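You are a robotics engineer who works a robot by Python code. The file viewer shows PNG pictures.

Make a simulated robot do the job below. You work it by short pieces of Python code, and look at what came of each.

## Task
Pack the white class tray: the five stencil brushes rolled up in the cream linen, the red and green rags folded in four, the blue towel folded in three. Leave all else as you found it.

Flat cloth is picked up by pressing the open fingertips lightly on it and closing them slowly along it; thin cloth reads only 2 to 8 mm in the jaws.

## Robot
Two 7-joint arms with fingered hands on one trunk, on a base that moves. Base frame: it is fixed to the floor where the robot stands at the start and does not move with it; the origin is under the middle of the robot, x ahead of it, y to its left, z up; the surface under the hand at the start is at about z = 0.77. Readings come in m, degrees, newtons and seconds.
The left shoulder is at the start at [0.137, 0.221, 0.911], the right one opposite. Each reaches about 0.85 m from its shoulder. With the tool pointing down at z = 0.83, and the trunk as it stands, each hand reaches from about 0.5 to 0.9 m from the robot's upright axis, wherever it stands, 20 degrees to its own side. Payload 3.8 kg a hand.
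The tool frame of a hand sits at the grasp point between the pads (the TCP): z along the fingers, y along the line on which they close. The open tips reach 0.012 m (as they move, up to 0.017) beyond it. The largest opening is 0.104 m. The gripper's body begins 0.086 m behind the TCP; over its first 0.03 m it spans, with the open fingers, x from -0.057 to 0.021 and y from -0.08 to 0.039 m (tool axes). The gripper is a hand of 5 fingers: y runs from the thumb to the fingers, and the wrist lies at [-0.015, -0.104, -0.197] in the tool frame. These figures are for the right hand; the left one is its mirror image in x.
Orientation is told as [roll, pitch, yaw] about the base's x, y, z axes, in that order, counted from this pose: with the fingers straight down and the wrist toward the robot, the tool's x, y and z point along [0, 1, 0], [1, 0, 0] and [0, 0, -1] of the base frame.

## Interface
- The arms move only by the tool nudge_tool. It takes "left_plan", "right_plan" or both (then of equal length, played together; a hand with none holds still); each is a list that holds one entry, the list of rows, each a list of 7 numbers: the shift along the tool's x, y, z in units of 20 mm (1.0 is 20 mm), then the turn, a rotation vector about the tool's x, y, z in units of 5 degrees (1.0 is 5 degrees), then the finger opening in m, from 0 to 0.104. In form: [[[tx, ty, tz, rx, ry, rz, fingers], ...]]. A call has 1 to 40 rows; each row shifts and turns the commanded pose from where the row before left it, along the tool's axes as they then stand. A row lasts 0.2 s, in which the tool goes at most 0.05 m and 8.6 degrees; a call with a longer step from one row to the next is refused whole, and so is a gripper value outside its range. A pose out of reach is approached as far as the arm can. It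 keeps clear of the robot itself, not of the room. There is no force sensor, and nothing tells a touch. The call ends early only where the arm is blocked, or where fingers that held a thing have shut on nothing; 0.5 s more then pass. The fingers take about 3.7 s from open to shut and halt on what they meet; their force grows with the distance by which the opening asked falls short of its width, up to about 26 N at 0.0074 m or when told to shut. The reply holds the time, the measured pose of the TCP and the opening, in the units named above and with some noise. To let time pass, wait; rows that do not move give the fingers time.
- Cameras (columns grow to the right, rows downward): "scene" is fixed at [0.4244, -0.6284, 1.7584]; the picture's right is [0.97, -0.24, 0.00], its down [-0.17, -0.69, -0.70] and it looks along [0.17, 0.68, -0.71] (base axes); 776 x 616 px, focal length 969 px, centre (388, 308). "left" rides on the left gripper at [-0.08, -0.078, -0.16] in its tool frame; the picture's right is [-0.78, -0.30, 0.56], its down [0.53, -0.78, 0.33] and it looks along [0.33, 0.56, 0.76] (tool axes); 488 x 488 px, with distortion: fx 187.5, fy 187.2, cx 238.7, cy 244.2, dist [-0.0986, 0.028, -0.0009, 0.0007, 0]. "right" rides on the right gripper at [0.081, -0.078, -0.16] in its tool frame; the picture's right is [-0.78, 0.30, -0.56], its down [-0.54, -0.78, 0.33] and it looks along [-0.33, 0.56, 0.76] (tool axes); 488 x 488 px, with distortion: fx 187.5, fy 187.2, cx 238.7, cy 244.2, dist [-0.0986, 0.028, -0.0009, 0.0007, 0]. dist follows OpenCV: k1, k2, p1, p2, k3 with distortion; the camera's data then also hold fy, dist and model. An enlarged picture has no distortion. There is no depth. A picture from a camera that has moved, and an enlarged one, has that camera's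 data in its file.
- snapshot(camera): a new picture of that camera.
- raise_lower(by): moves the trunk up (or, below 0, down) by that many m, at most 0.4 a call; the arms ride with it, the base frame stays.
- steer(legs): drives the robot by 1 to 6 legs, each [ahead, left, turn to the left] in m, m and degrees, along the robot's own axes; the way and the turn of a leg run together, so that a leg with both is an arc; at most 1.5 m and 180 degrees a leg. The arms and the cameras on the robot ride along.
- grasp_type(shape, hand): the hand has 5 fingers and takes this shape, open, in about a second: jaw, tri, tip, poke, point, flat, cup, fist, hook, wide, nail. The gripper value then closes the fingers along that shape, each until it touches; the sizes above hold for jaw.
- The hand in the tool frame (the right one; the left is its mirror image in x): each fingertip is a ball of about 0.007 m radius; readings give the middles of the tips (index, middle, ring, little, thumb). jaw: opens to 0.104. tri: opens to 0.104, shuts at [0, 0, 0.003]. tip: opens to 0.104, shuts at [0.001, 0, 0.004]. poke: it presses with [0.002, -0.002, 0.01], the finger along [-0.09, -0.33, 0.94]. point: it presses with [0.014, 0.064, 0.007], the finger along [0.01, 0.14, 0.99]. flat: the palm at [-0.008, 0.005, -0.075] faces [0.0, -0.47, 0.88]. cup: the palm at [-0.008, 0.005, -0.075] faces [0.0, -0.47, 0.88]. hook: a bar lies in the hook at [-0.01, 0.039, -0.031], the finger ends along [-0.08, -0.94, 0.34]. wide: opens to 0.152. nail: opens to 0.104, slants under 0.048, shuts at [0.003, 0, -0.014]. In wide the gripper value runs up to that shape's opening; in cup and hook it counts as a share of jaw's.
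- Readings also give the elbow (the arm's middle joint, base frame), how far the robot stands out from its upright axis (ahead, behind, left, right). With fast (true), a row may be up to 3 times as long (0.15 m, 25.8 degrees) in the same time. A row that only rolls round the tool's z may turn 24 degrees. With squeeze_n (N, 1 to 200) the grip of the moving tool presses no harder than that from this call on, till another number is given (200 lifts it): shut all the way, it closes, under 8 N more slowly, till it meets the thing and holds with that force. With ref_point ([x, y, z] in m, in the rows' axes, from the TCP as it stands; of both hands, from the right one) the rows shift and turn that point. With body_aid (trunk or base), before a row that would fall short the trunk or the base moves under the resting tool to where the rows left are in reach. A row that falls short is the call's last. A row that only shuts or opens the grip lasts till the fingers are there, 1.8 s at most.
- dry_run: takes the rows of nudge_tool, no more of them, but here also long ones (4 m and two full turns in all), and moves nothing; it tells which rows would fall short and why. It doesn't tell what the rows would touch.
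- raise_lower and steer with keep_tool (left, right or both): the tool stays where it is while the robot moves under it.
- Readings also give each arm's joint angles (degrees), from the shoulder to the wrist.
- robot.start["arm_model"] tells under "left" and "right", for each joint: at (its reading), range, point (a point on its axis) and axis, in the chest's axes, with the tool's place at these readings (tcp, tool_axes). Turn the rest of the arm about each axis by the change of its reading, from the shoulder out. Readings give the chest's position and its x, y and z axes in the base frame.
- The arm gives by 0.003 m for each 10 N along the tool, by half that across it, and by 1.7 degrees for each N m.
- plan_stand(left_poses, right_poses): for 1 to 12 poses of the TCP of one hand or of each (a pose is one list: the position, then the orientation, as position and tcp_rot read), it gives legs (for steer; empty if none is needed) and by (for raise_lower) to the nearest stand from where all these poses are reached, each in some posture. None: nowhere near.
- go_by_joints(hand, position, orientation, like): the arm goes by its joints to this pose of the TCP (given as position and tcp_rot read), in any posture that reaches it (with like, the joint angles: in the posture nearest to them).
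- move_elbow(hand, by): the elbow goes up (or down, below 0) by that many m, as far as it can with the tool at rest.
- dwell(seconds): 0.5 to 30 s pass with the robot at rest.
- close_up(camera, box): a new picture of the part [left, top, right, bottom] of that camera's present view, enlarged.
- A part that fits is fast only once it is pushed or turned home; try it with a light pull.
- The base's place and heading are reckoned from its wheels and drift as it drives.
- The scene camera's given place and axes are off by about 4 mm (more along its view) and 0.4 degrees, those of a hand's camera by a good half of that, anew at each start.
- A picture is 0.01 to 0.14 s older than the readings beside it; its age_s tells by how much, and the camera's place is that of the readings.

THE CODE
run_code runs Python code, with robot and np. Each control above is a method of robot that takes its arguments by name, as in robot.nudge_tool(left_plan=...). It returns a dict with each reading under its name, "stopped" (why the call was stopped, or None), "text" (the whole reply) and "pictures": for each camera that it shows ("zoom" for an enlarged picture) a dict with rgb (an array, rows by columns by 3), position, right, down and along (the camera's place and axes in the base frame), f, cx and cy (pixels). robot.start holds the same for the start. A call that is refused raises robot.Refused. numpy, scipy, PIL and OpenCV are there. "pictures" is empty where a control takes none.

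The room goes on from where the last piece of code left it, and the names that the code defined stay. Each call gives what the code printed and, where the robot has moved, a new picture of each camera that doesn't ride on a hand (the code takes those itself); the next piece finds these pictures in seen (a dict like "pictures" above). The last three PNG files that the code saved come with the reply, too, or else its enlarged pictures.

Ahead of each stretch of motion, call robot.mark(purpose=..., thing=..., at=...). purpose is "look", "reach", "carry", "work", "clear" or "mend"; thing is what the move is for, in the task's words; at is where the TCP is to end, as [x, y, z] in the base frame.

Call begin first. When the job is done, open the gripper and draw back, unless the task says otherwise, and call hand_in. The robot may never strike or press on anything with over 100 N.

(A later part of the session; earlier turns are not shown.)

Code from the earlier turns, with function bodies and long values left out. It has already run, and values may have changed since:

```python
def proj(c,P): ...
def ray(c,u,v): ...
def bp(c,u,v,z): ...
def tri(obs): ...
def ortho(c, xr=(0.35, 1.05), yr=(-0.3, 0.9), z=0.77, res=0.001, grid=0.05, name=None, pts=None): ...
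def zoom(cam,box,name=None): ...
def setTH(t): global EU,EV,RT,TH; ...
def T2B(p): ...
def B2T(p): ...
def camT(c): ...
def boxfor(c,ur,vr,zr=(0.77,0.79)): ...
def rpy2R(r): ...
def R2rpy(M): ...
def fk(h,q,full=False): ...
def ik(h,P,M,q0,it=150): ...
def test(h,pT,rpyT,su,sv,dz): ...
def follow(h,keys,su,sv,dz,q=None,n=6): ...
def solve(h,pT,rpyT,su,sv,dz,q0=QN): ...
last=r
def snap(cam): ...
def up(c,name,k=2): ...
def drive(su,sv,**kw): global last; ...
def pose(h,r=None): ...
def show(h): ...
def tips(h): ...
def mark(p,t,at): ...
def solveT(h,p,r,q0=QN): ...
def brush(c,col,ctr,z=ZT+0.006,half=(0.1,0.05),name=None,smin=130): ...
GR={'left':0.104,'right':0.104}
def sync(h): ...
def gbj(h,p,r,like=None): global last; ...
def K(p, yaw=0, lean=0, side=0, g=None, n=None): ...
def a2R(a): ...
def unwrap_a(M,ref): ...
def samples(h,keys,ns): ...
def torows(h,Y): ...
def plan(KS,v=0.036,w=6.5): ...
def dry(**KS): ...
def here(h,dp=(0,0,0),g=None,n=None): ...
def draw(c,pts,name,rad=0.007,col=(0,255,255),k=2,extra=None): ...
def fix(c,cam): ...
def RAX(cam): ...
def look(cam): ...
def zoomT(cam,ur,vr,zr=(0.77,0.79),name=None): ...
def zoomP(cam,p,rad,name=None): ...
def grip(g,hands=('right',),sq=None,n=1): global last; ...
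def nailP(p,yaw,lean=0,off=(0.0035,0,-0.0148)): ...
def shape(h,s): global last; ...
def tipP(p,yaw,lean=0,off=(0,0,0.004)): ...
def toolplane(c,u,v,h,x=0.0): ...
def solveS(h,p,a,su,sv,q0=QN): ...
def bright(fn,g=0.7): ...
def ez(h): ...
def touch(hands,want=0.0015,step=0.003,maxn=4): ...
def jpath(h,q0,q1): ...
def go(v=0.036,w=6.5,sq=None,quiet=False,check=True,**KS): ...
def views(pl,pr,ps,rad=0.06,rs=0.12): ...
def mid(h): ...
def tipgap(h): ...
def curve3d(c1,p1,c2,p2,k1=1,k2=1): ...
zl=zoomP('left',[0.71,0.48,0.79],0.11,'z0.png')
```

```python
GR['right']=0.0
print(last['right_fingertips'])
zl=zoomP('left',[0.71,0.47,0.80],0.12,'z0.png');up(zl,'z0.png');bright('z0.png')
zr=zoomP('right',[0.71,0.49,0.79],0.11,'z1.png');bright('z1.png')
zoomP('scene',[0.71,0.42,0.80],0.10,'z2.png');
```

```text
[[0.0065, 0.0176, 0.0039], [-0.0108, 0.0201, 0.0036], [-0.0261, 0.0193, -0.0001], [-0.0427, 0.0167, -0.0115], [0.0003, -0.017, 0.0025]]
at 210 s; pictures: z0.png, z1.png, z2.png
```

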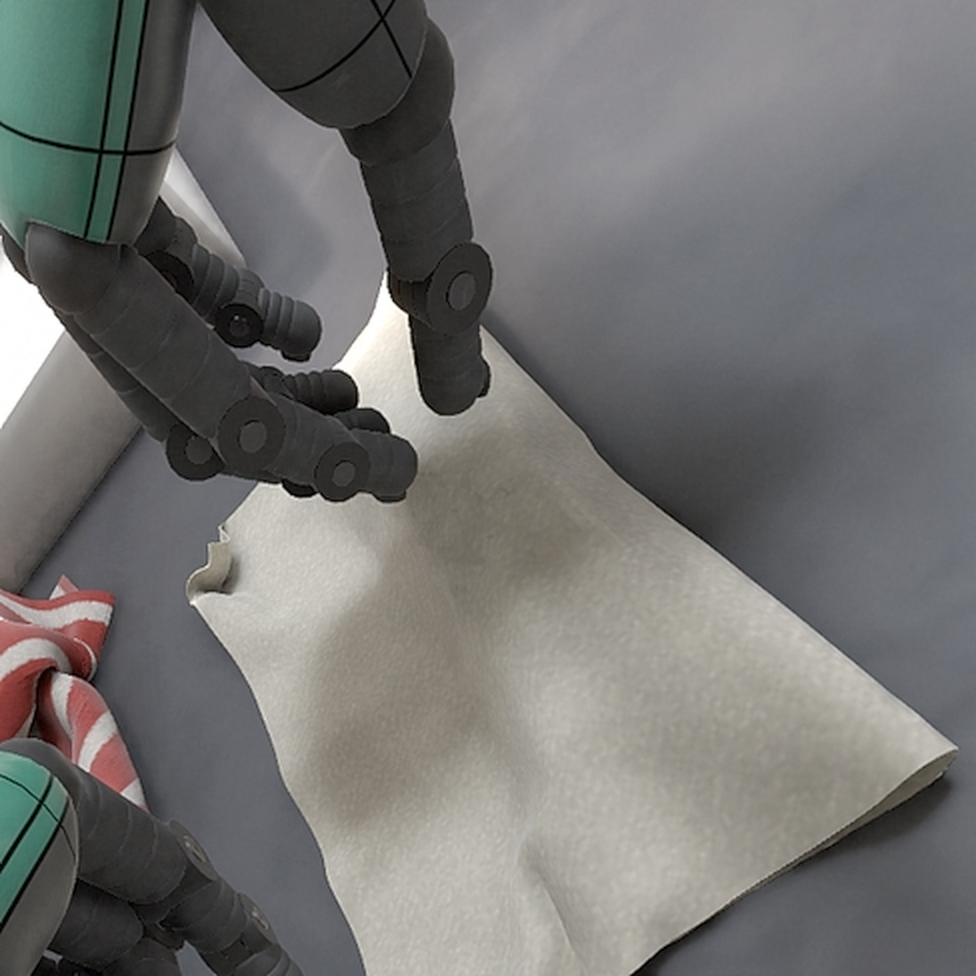

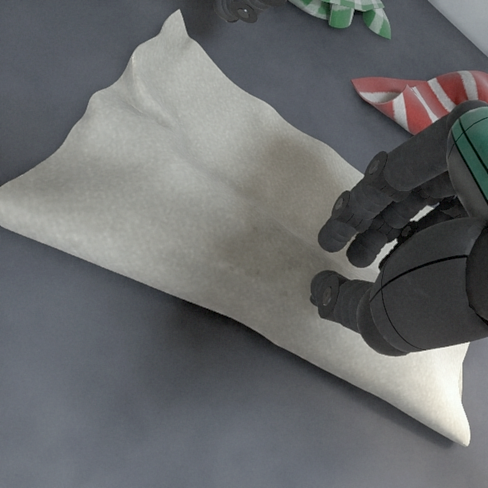

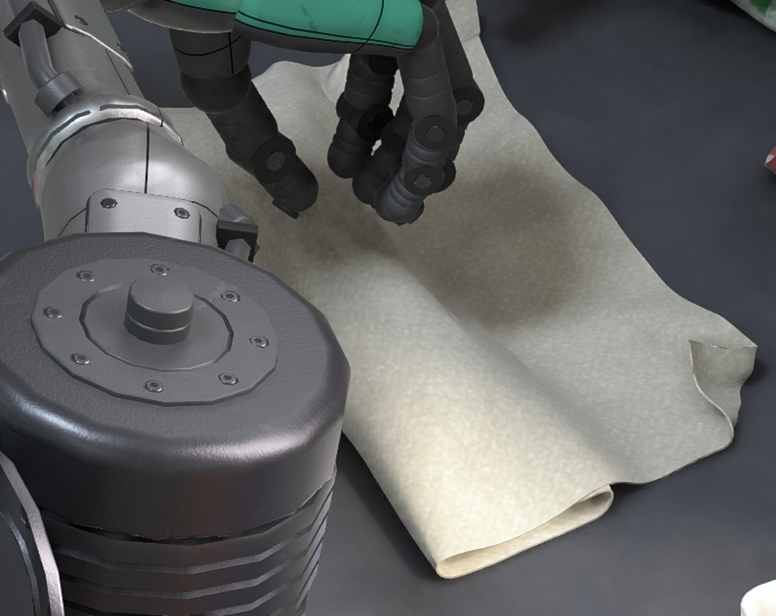

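```python
mark('mend','ends of the linen roll',[0.708,0.352,0.78])
go(right=[K([0.707,0.40,0.835],2,-2,6,g=0.03),K([0.708,0.352,0.825],2,0,12,g=0.04)],left=[K([0.76,0.585,0.84],-50,0,0,g=0.055),K([0.706,0.567,0.825],0,0,-12,g=0.072)])
shape('right','tip')
go(right=[K([0.708,0.352,0.81],2,0,12,g=0.072,n=6)],left=[K([0.706,0.567,0.815],0,0,-12,n=6)])
ortho(look('left'),(0.62,0.86),(0.30,0.64),z=0.782,res=0.0004,grid=0.02,name='o1.png',pts=tips('left')[[0,4]]);bright('o1.png')
ortho(look('right'),(0.62,0.86),(0.30,0.64),z=0.777,res=0.0004,grid=0.02,name='o2.png',pts=tips('right')[[0,4]]);bright('o2.png')
zoomP('scene',[0.71,0.45,0.79],0.13,'z2.png');
```

```text
right [0.7082 0.3521 0.8253] [11.9  0.   1.9] gap 0.0394 q [83.2, 23.0, -84.1, 101.6, 39.0, -73.6, 84.0] elbow [ 0.51 -0.02  1.01] t 213.9
   err mm [0.2 0.1 0.3] rows 15
left [0.7066 0.5664 0.826 ] [-12.1   0.1   0. ] gap 0.0728 q [33.6, 67.6, -26.5, 113.9, 57.9, -59.0, 39.0] elbow [0.31 0.77 0.99] t 213.9
   err mm [ 0.6 -0.6  1. ] rows 15
right tip None [[-0.0001, 0.0567, 0.0029], [-0.0091, -0.0038, -0.0438], [-0.0245, -0.0081, -0.0503], [-0.0375, -0.009, -0.0585], [0.0001, -0.0583, 0.0026]]
right [0.7079 0.3523 0.8102] [11.8  0.   2. ] gap 0.084 q [81.8, 22.8, -84.9, 100.9, 37.3, -72.5, 84.5] elbow [ 0.5  -0.02  1.01] t 216.5
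   err mm [-0.1  0.3  0.2] rows 6
left [0.7058 0.5659 0.815 ] [-12.    0.2  -0. ] gap 0.0728 q [32.6, 67.2, -27.0, 113.4, 56.9, -57.8, 38.9] elbow [0.31 0.77 0.99] t 216.5
   err mm [-0.2 -1.1  0. ] rows 6
at 217 s; pictures: scene, o1.png, o2.png, z2.png
```

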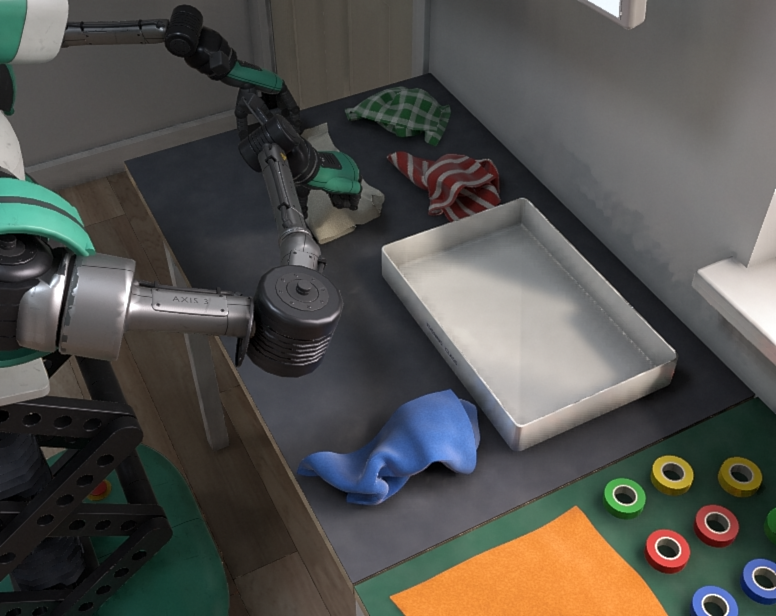

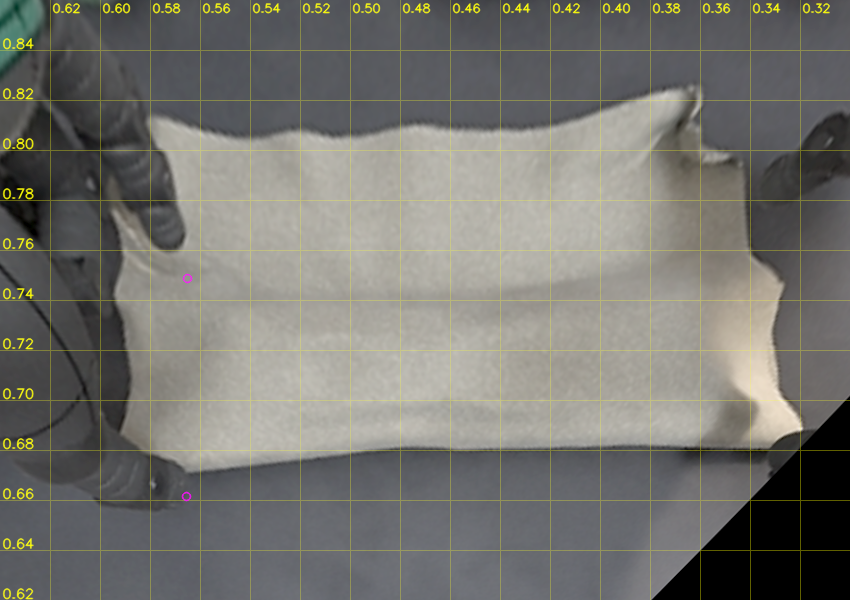

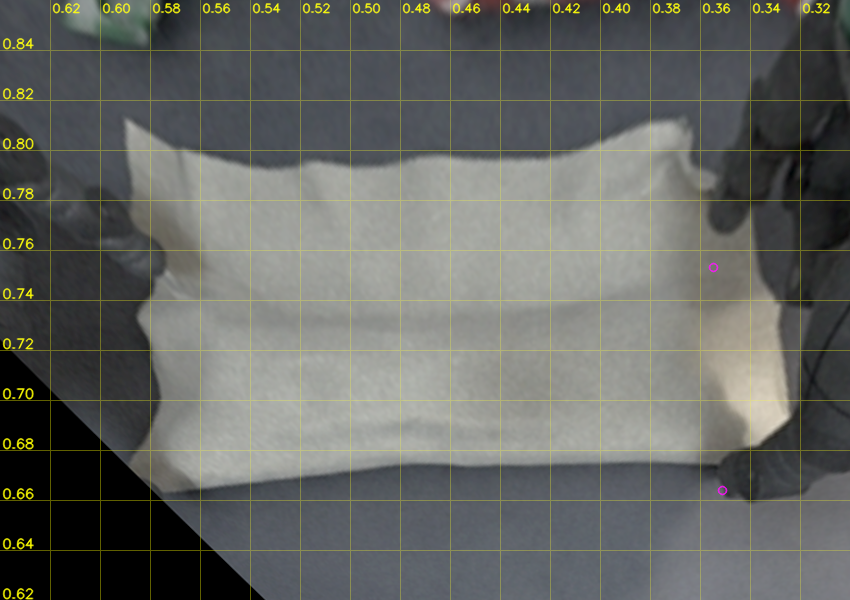

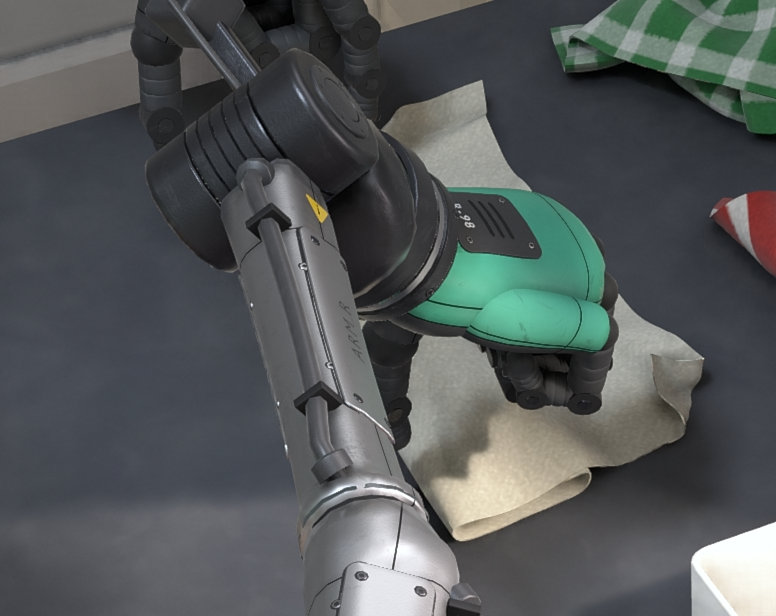

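```python
go(sq=15,left=[K([0.703,0.565,0.792],0,-1,-12,n=2),K([0.703,0.565,0.7835],0,-1,-12,n=2)],right=[K([0.707,0.354,0.787],2,-1,12,n=2),K([0.707,0.354,0.778],2,-1,12,n=2)])
touch(('left','right'),want=0.002)
go(sq=15,left=[here('left',(0.002,-0.002,0),g=0.0,n=17)],right=[here('right',(0,0.002,0),g=0.0,n=17)])
print(tipgap('left'),tipgap('right'))
zl=zoomP('left',[0.71,0.535,0.785],0.08,'z0.png');up(zl,'z0.png');bright('z0.png')
zr=zoomP('right',[0.71,0.385,0.785],0.08,'z1.png');up(zr,'z1.png');bright('z1.png')
zoomP('scene',[0.72,0.36,0.79],0.08,'z2.png');
```

```text
left [0.7029 0.5644 0.7864] [-12.   -0.9  -0.1] gap 0.0728 q [29.1, 66.6, -28.1, 112.8, 53.0, -53.3, 40.0] elbow [0.3  0.77 0.98] t 217.9
   err mm [-0.1 -0.6  2.9] rows 4
right [0.707  0.354  0.7795] [11.8 -1.1  2. ] gap 0.0717 q [79.9, 22.3, -88.1, 99.3, 32.9, -69.3, 87.0] elbow [ 0.5  -0.02  0.99] t 217.9
   err mm [0.  0.  1.5] rows 4
left touch z [0.7029 0.5644 0.7864] e 2.9
right touch z [0.707  0.354  0.7795] e 1.5
left [0.7043 0.5631 0.785 ] [-11.9  -0.8  -0.2] gap 0.0102 q [29.4, 66.1, -28.3, 112.6, 52.6, -53.6, 40.0] elbow [0.3  0.77 0.98] t 227.6
   err mm [-0.7  0.1  1.5] rows 17
right [0.7067 0.3548 0.7788] [11.8 -1.2  2. ] gap 0.0099 q [79.9, 22.2, -88.1, 99.3, 32.8, -69.4, 87.1] elbow [ 0.5  -0.02  0.99] t 227.6
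   err mm [-0.3 -1.2  0.8] rows 17
0.017 0.0152
at 228 s; pictures: scene, z0.png, z1.png, z2.png
```

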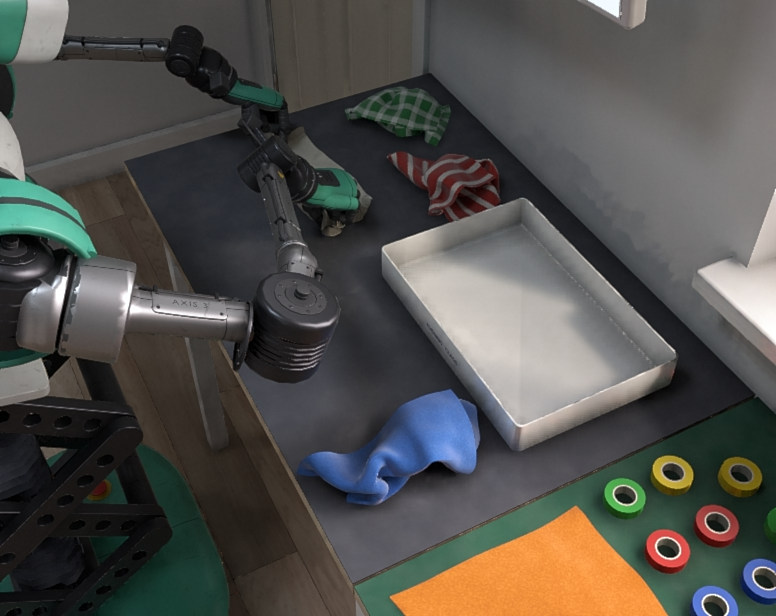

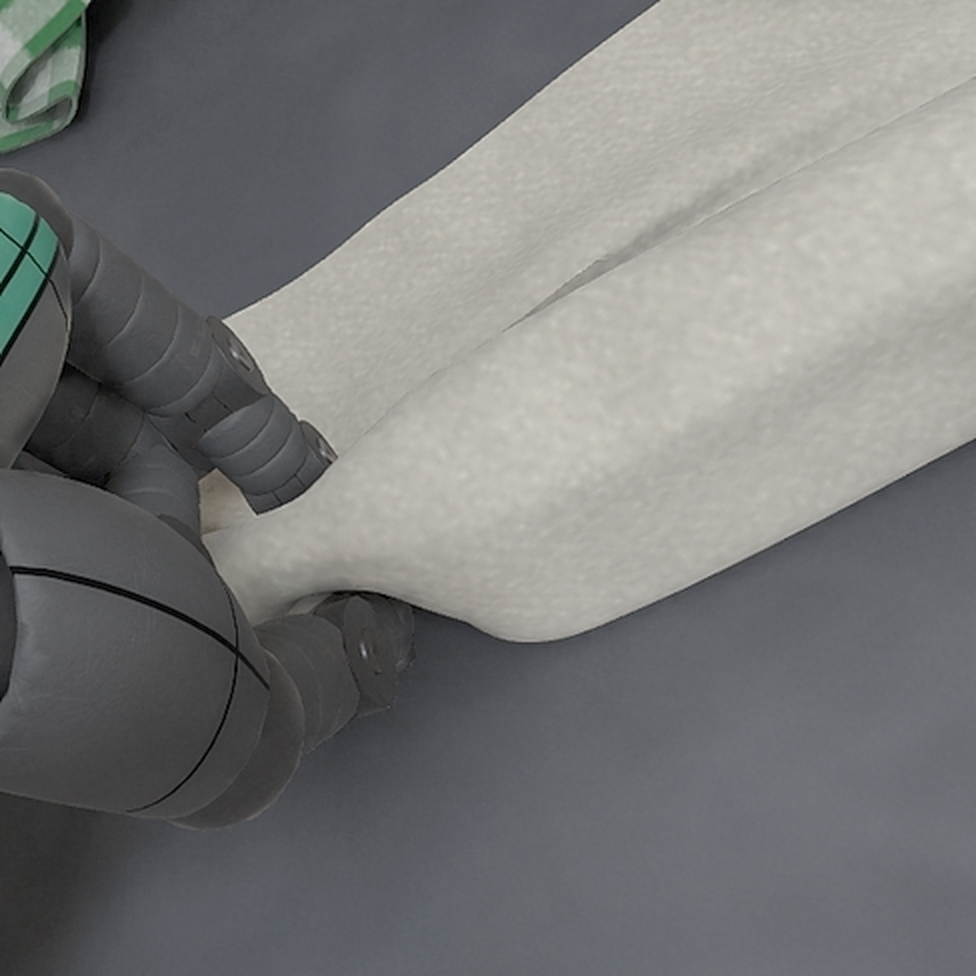

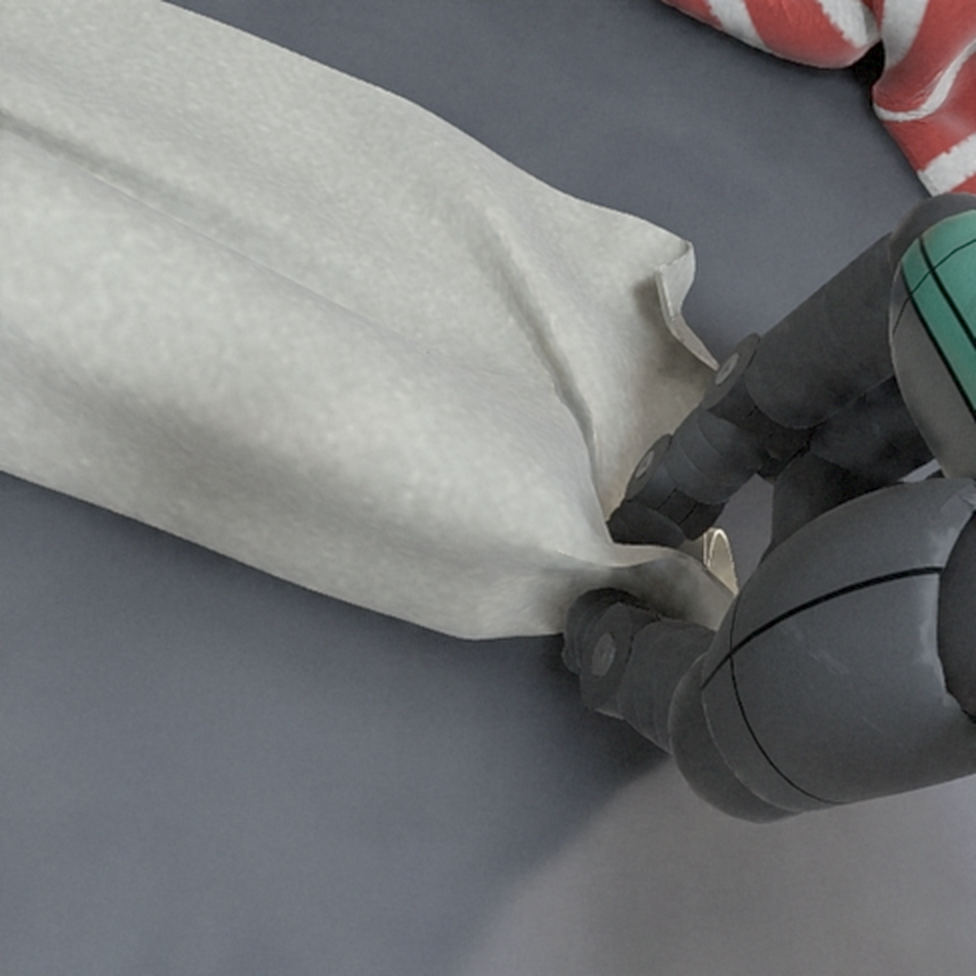

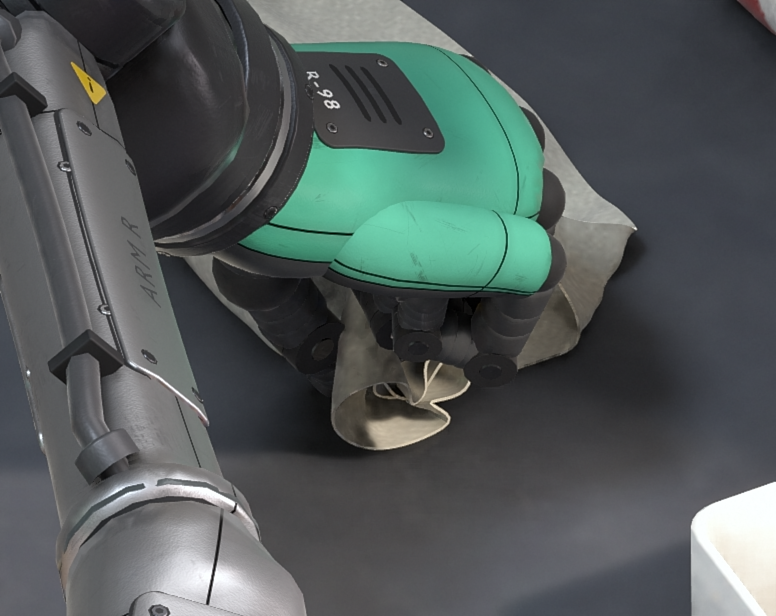

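```python
mark('carry','linen roll',[0.707,0.356,0.83])
go(left=[K([0.705,0.562,0.803],0,-1,-12,n=4),K([0.705,0.562,0.835],0,-3,-12,n=4)],right=[K([0.707,0.357,0.797],2,-1,12,n=4),K([0.707,0.357,0.829],1,-3,12,n=4)])
print(tipgap('left'),tipgap('right'))
views([0.71,0.50,0.82],[0.71,0.42,0.82],[0.72,0.42,0.81],rad=0.11,rs=0.11)
```

```text
left [0.7054 0.5612 0.8356] [-12.1  -2.7  -0. ] gap 0.0068 q [31.6, 69.0, -24.9, 116.7, 56.0, -56.9, 41.3] elbow [0.3  0.78 1.  ] t 229.6
   err mm [ 0.4 -0.8  0.6] rows 8
right [0.7069 0.3571 0.8298] [11.9 -3.   1. ] gap 0.0048 q [83.8, 22.5, -85.4, 103.3, 35.2, -74.6, 87.6] elbow [ 0.51 -0.02  1.01] t 229.6
   err mm [-0.1  0.1  0.8] rows 8
0.0165 0.015
at 230 s; pictures: scene, z0.png, z1.png, z2.png
```

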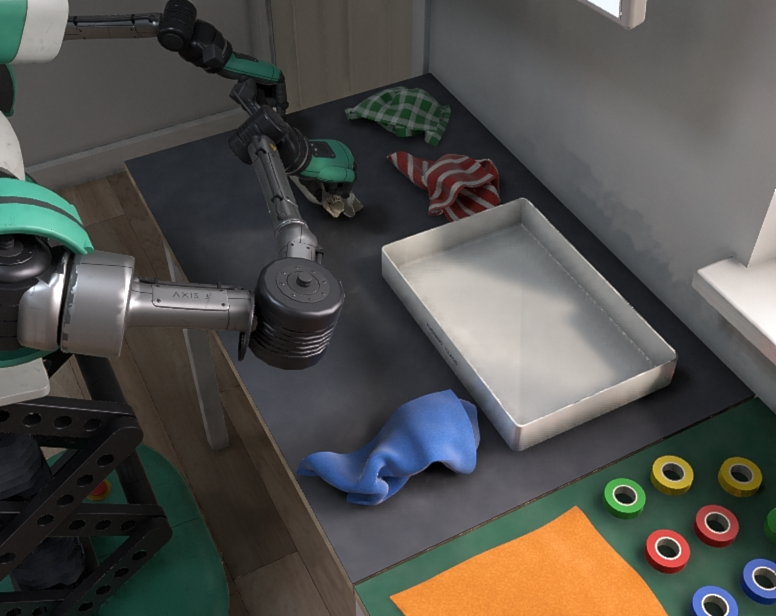

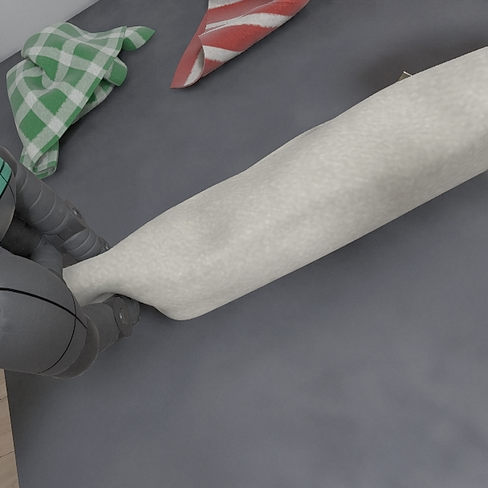

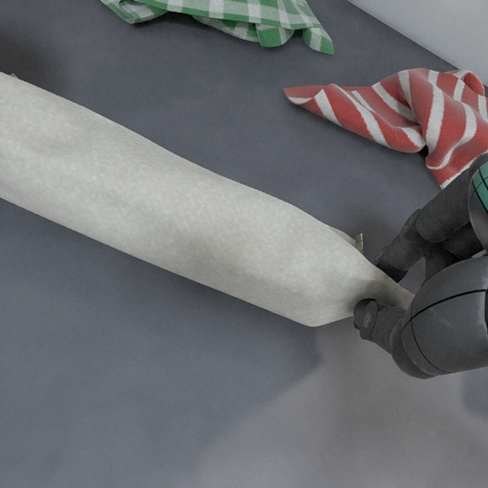

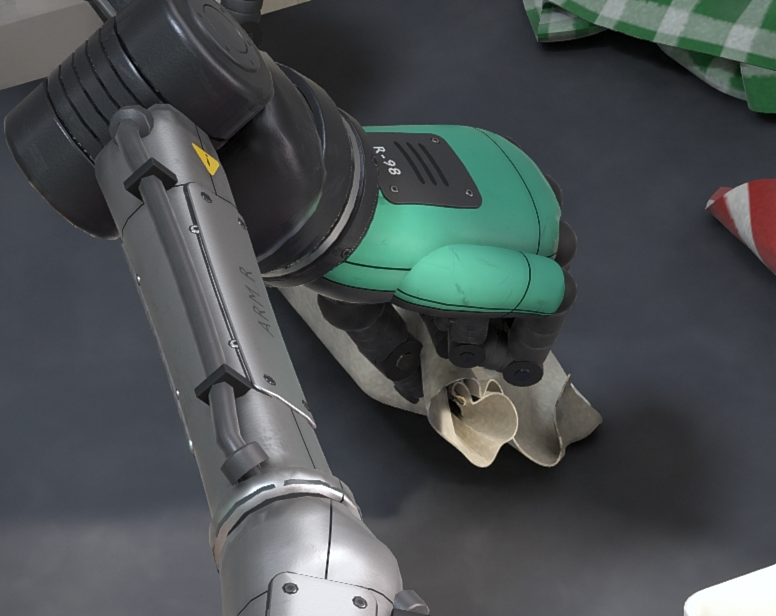

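```python
PS=[('right',[0.935,-0.067,0.785],[8,-25,0]),('left',[0.935,0.138,0.79],[-8,-25,0]),('left',[0.86,0.138,0.91],[-8,-15,0]),('left',[0.935,0.138,0.79],[-8,-32,0])]
for su,sv in[(0.177,0.291),(0.177,0.24),(0.177,0.2),(0.177,0.16),(0.177,0.12)]:
    print(su,sv,[(lambda s:'X%d'%s[1] if s[1]>1 else '%d'%s[2])(solveS(h,p,a,su,sv)) for h,p,a in PS],solveS(*PS[1],su,sv))
```

```text
0.177 0.291 ['54', 'X49', '17', 'X76'] (array([ 82., -23., -72.,   2.,   0., -26.,  79.]), 49, 0, array([0.49, 0.37, 1.02]))
0.177 0.24 ['60', '11', '27', '13'] (array([ 78., -12., -74.,  31.,   4., -37.,  76.]), 0, 11, array([0.5 , 0.37, 0.99]))
0.177 0.2 ['62', '21', '34', '22'] (array([ 74.,  -2., -70.,  45.,   3., -40.,  73.]), 0, 21, array([0.51, 0.38, 0.97]))
0.177 0.16 ['59', '28', '41', '29'] (array([ 71.,   5., -66.,  53.,   3., -41.,  69.]), 0, 28, array([0.5 , 0.38, 0.96]))
0.177 0.12 ['55', '35', '47', '34'] (array([ 69.,  12., -63.,  59.,   5., -41.,  65.]), 0, 35, array([0.49, 0.37, 0.95]))
at 230 s; pictures: none, as the robot has not moved
```

```python
def drive2(su,sv,**kw):
    # keep the commanded tool poses, riding with the base
    x0,y0,h0=last['robot x, y, heading'];drive(su,sv,**kw)
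    for h in('left','right'): sync(h)
mark('carry','linen roll',[0.93,-0.067,0.79])
go(left=[K([0.72,0.552,0.875],0,-7,-11,n=3),K([0.76,0.50,0.92],0,-12,-10,n=4)],right=[K([0.722,0.347,0.869],1,-7,11,n=3),K([0.758,0.295,0.914],0,-12,10,n=4)],quiet=True)
drive2(0.177,0.19);show('left');show('right')
go(v=0.028,left=[K([0.84,0.20,0.92],0,-15,-8),K([0.866,0.139,0.895],0,-17,-8,n=4)],right=[K([0.838,-0.005,0.914],0,-15,8),K([0.864,-0.066,0.889],0,-17,8,n=4)])
print(tipgap('left'),tipgap('right'))
up(look('left'),'l.png');up(look('right'),'r.png');zoomP('scene',[0.87,0.03,0.84],0.17,'z2.png');
```

```text
drive None [0.174 0.188 0.   ] 13.4
left [0.761  0.3987 0.92  ] [-10.  -11.9   0.3] gap 0.0068 q [49.5, 53.3, -30.4, 115.7, 43.2, -70.3, 44.2] elbow [0.38 0.63 0.97] t 239.3
right [0.7577 0.193  0.9148] [ 10.  -12.1  -0.3] gap 0.0044 q [90.1, 31.5, -80.7, 107.3, 36.0, -74.9, 81.1] elbow [ 0.5  -0.16  1.05] t 239.3
left [0.8658 0.1382 0.895 ] [ -7.9 -17.1  -0. ] gap 0.0044 q [70.3, 6.8, -53.9, 76.6, 12.2, -69.0, 55.0] elbow [0.5  0.42 0.96] t 242.3
   err mm [-0.2 -0.8  0. ] rows 12
right [ 0.8643 -0.0661  0.889 ] [  8.3 -17.1   0. ] gap 0.0044 q [86.0, 57.2, -78.4, 91.1, 50.2, -41.2, 49.6] elbow [ 0.42 -0.26  1.06] t 242.3
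   err mm [ 0.3 -0.1  0. ] rows 12
0.0142 0.0152
at 243 s; pictures: scene, l.png, r.png, z2.png
```

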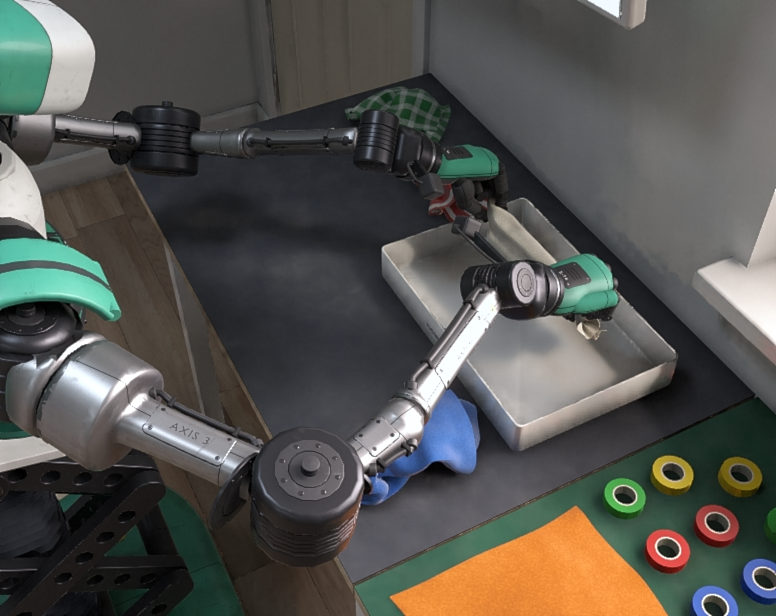

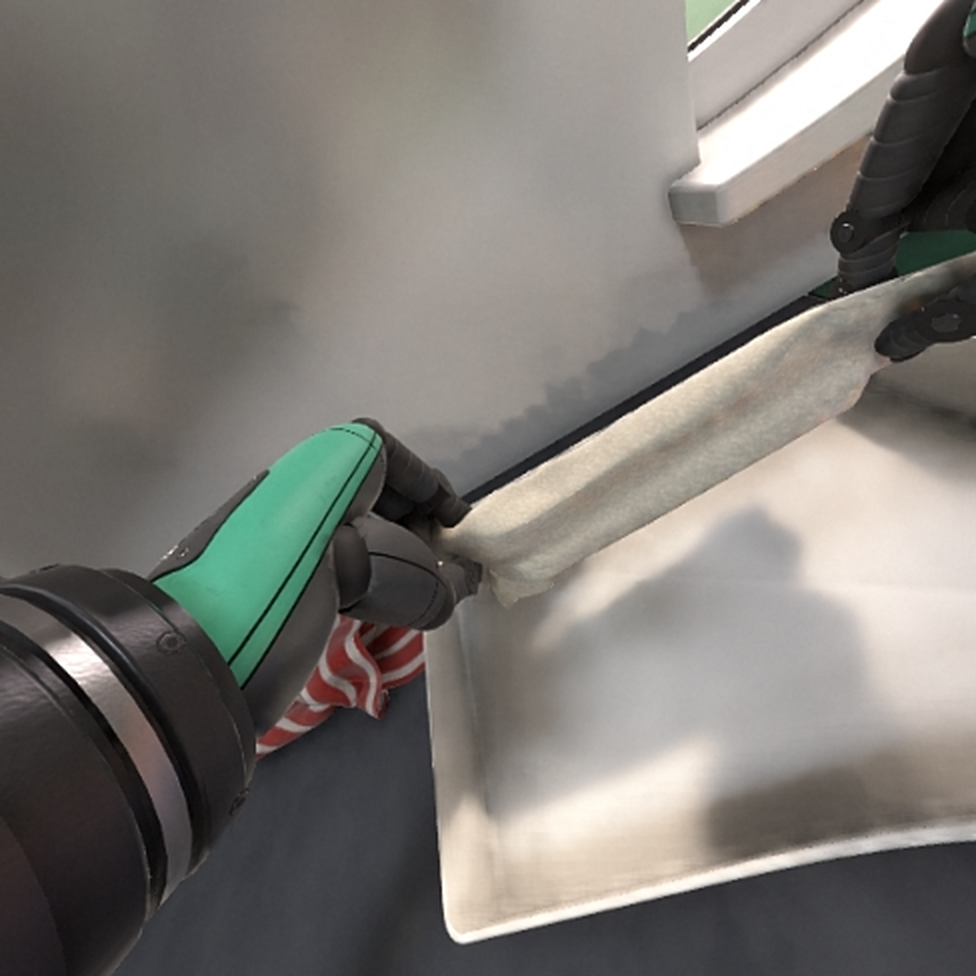

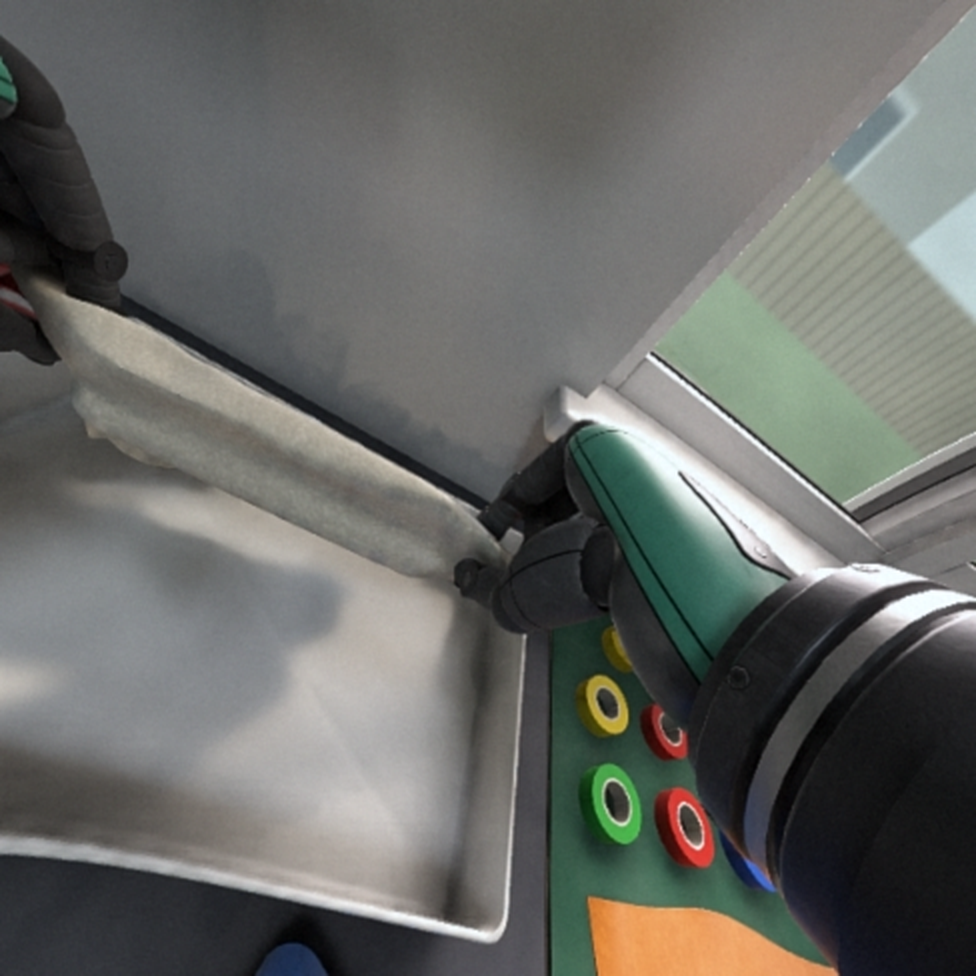

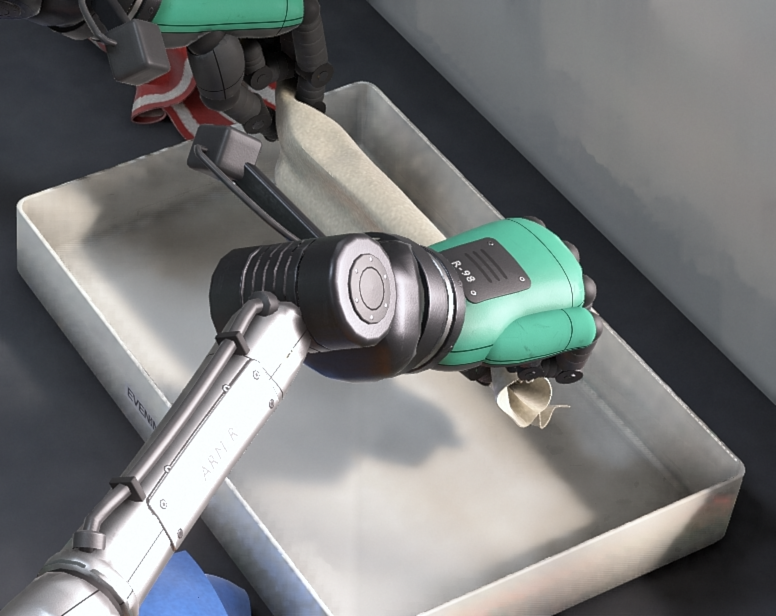

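```python
cl=look('left');cr=look('right')
print('near-left rim',bp(cl,455/2,940/2,0.833).round(3),'near-right rim',bp(cr,498/2,940/2,0.829).round(3))
pts=[(0.866,0.828,-18,4),(0.895,0.810,-23,4),(0.925,0.800,-28,4),(0.936,0.789,-30,3)]
go(left=[K([u+0.002,0.139,z+0.006],0,l,-8,n=n) for u,z,l,n in pts],right=[K([u,-0.065,z],0,l,8,n=n) for u,z,l,n in pts])
print(tipgap('left'),tipgap('right'))
views([0.925,0.08,0.79],[0.925,-0.01,0.79],[0.92,0.02,0.80],rad=0.12,rs=0.15)
```

```text
near-left rim [0.733 0.213 0.833] near-right rim [ 0.732 -0.137  0.829]
left [0.9371 0.139  0.7956] [ -8.4 -30.    0. ] gap 0.0041 q [66.8, -0.7, -58.2, 49.0, -11.2, -38.3, 70.7] elbow [0.49 0.38 0.94] t 246.1
   err mm [-0.9 -0.   0.6] rows 15
right [ 0.9359 -0.065   0.79  ] [  8.1 -30.1  -0. ] gap 0.0044 q [69.8, 42.0, -71.3, 67.2, 16.0, -18.9, 66.4] elbow [ 0.44 -0.21  0.98] t 246.1
   err mm [-0.1 -0.   1. ] rows 15
0.0146 0.0143
at 248 s; pictures: scene, z0.png, z1.png, z2.png
```

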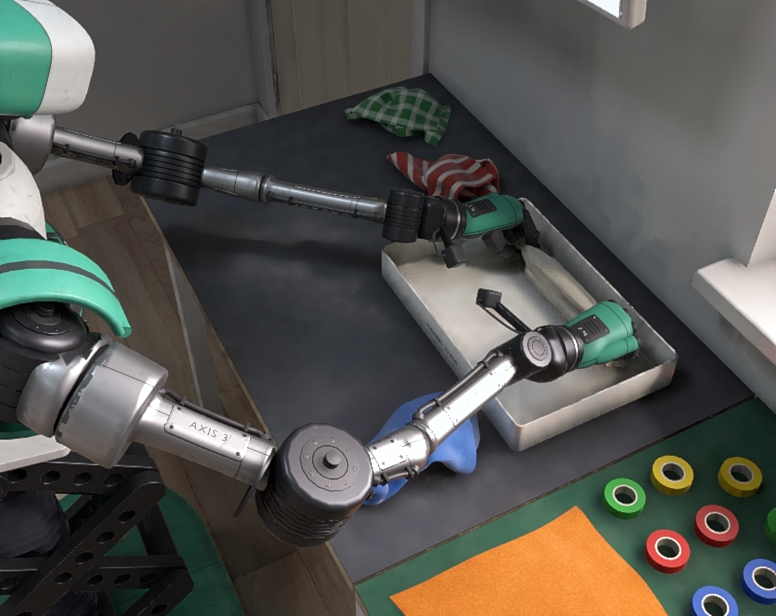

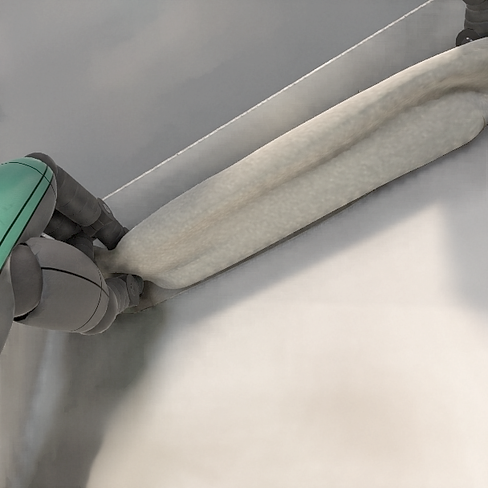

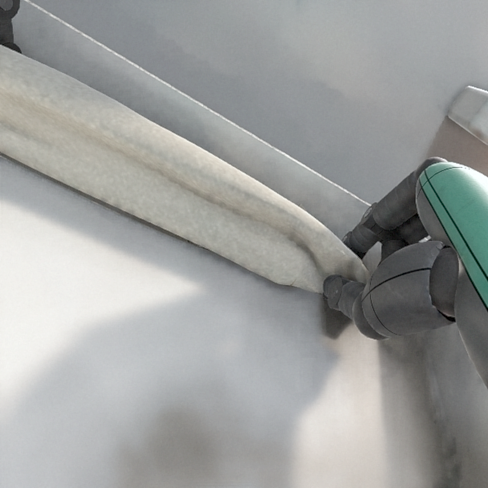

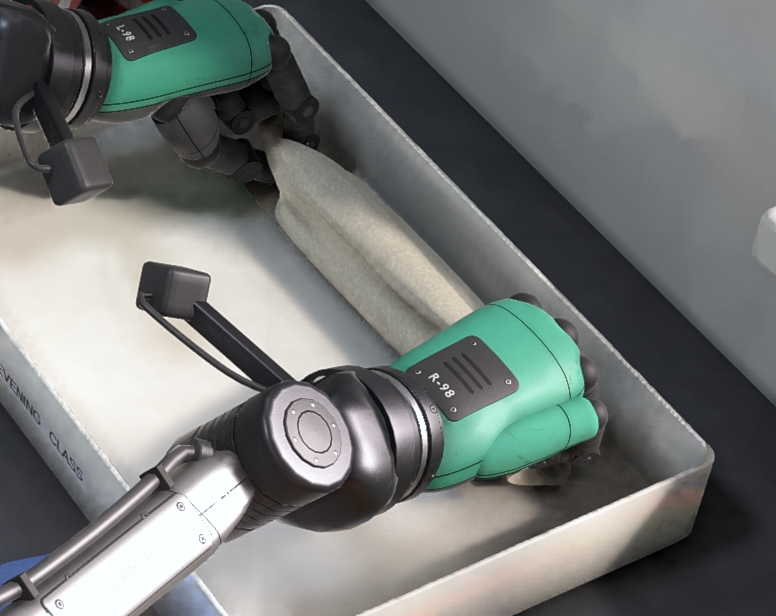

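```python
mark('clear','linen roll',[0.88,-0.075,0.89])
go(left=[K([0.937,0.140,0.800],0,-27,-8,g=0.036,n=7),K([0.932,0.146,0.845],0,-22,-8,g=0.042,n=4),K([0.89,0.18,0.90],0,-20,-8,n=3)],right=[K([0.935,-0.066,0.794],0,-27,8,g=0.036,n=7),K([0.930,-0.072,0.839],0,-22,8,g=0.042,n=4),K([0.88,-0.075,0.895],0,-20,8,n=3)])
views([0.925,0.08,0.79],[0.925,-0.01,0.79],[0.93,0.03,0.79],rad=0.13,rs=0.13)
```

```text
left [0.8898 0.1804 0.8998] [ -8. -20.   0.] gap 0.0428 q [70.2, 12.1, -52.8, 77.2, 13.6, -63.8, 53.1] elbow [0.5  0.45 0.96] t 251.1
   err mm [-0.2  0.4 -0.2] rows 14
right [ 0.8798 -0.0747  0.8951] [  8.  -20.1  -0. ] gap 0.0408 q [89.9, 56.9, -83.7, 88.7, 48.4, -36.7, 52.0] elbow [ 0.42 -0.26  1.06] t 251.1
   err mm [-0.2  0.3  0.1] rows 14
at 251 s; pictures: scene, z0.png, z1.png, z2.png
```

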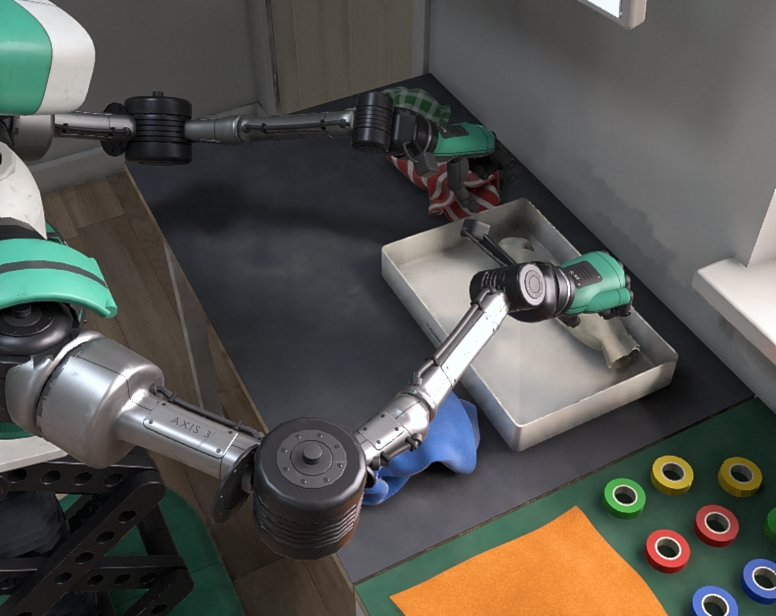

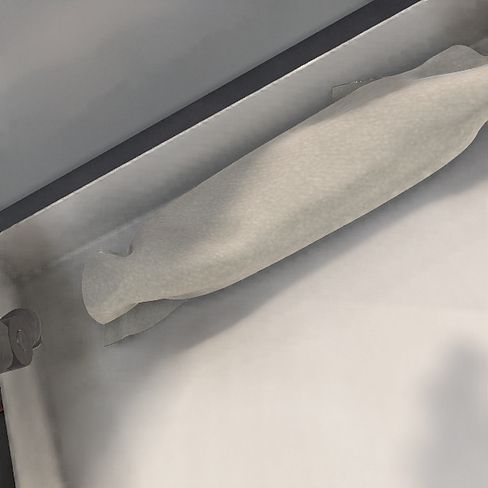

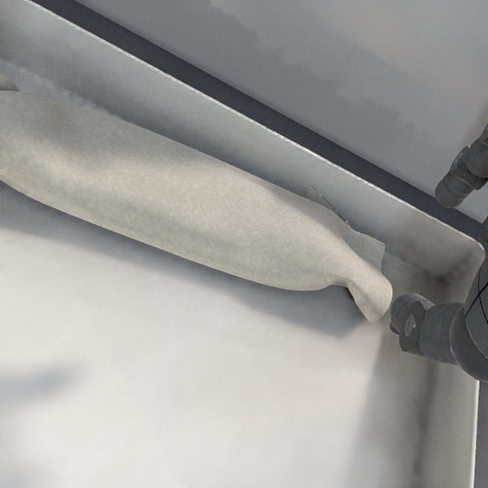

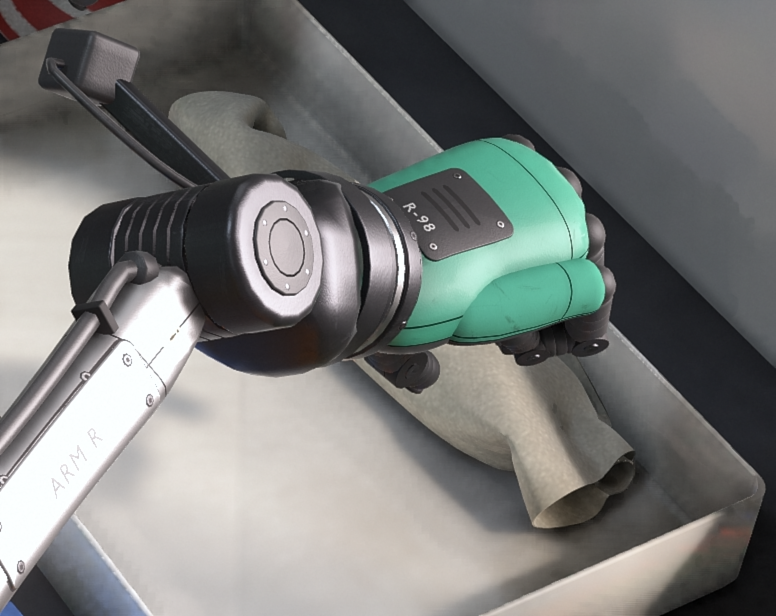

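```python
cl=look('left');cr=look('right')
ortho(cr,(0.72,1.0),(-0.16,0.23),z=0.785,res=0.0004,grid=0.02,name='o1.png')
zoomP('right',[0.945,-0.06,0.785],0.05,'z1.png');bright('z1.png')
zoomP('scene',[0.935,-0.08,0.785],0.05,'z2.png');
```

```text
at 251 s; pictures: o1.png, z1.png, z2.png
```

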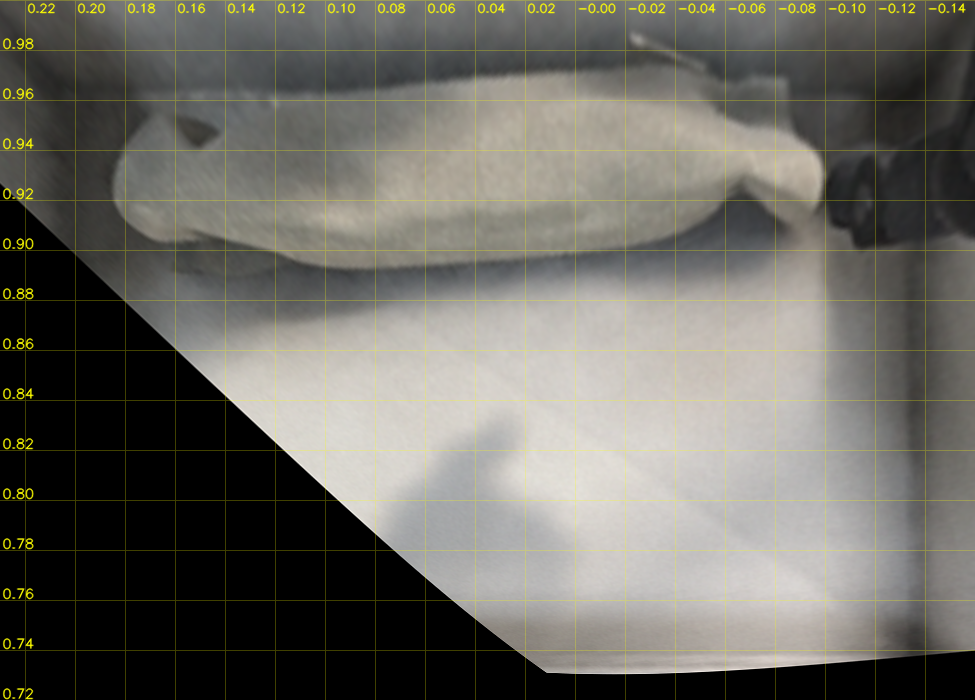

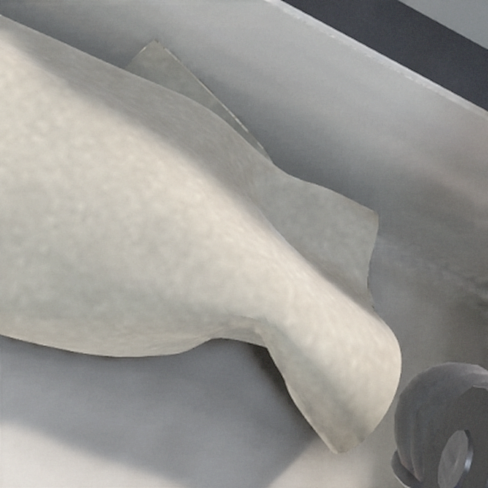

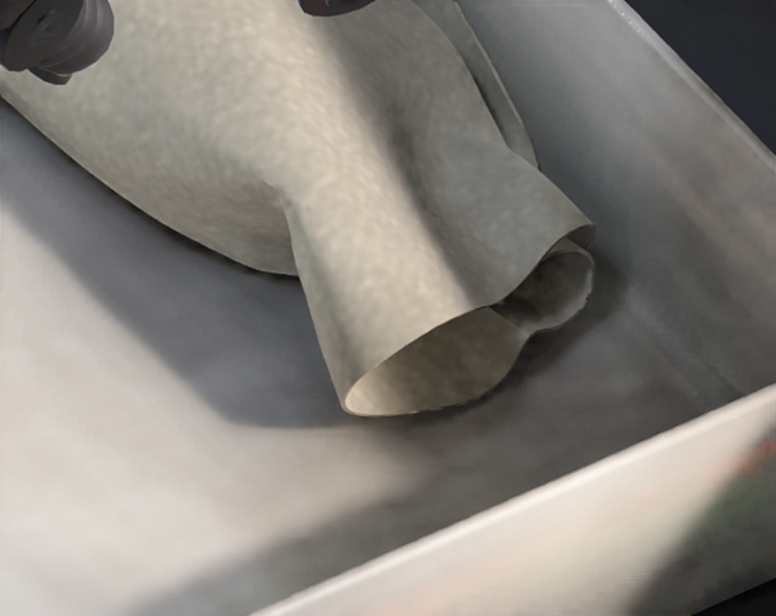

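```python
mark('reach','red rag',[0.86,0.30,0.88])
go(left=[K([0.84,0.29,0.90],0,-15,-5,g=0.045)],right=[K([0.82,0.06,0.90],0,-15,5,g=0.045)],quiet=True)
drive2(0.18,0.38);show('left');show('right')
RL=zoomP('left',[0.94,0.36,0.79],0.125,'z0.png');up(RL,'z0.png');bright('z0.png')
RR=zoomP('right',[0.94,0.36,0.79],0.125,'z1.png');up(RR,'z1.png');bright('z1.png')
RS=zoomP('scene',[0.94,0.36,0.79],0.09,'z2.png');
```

```text
drive None [0.18  0.375 0.   ] 13.0
left [0.8466 0.4783 0.9003] [ -4.8 -14.8  -0.2] gap 0.0449 q [64.5, 30.3, -47.8, 96.4, 24.4, -72.1, 47.9] elbow [0.47 0.73 0.96] t 255.3
right [0.8267 0.249  0.8998] [  5.  -15.   -0.3] gap 0.0432 q [91.5, 46.4, -83.8, 102.5, 38.3, -60.3, 69.1] elbow [ 0.47 -0.04  1.06] t 255.3
at 255 s; pictures: scene, z0.png, z1.png, z2.png
```

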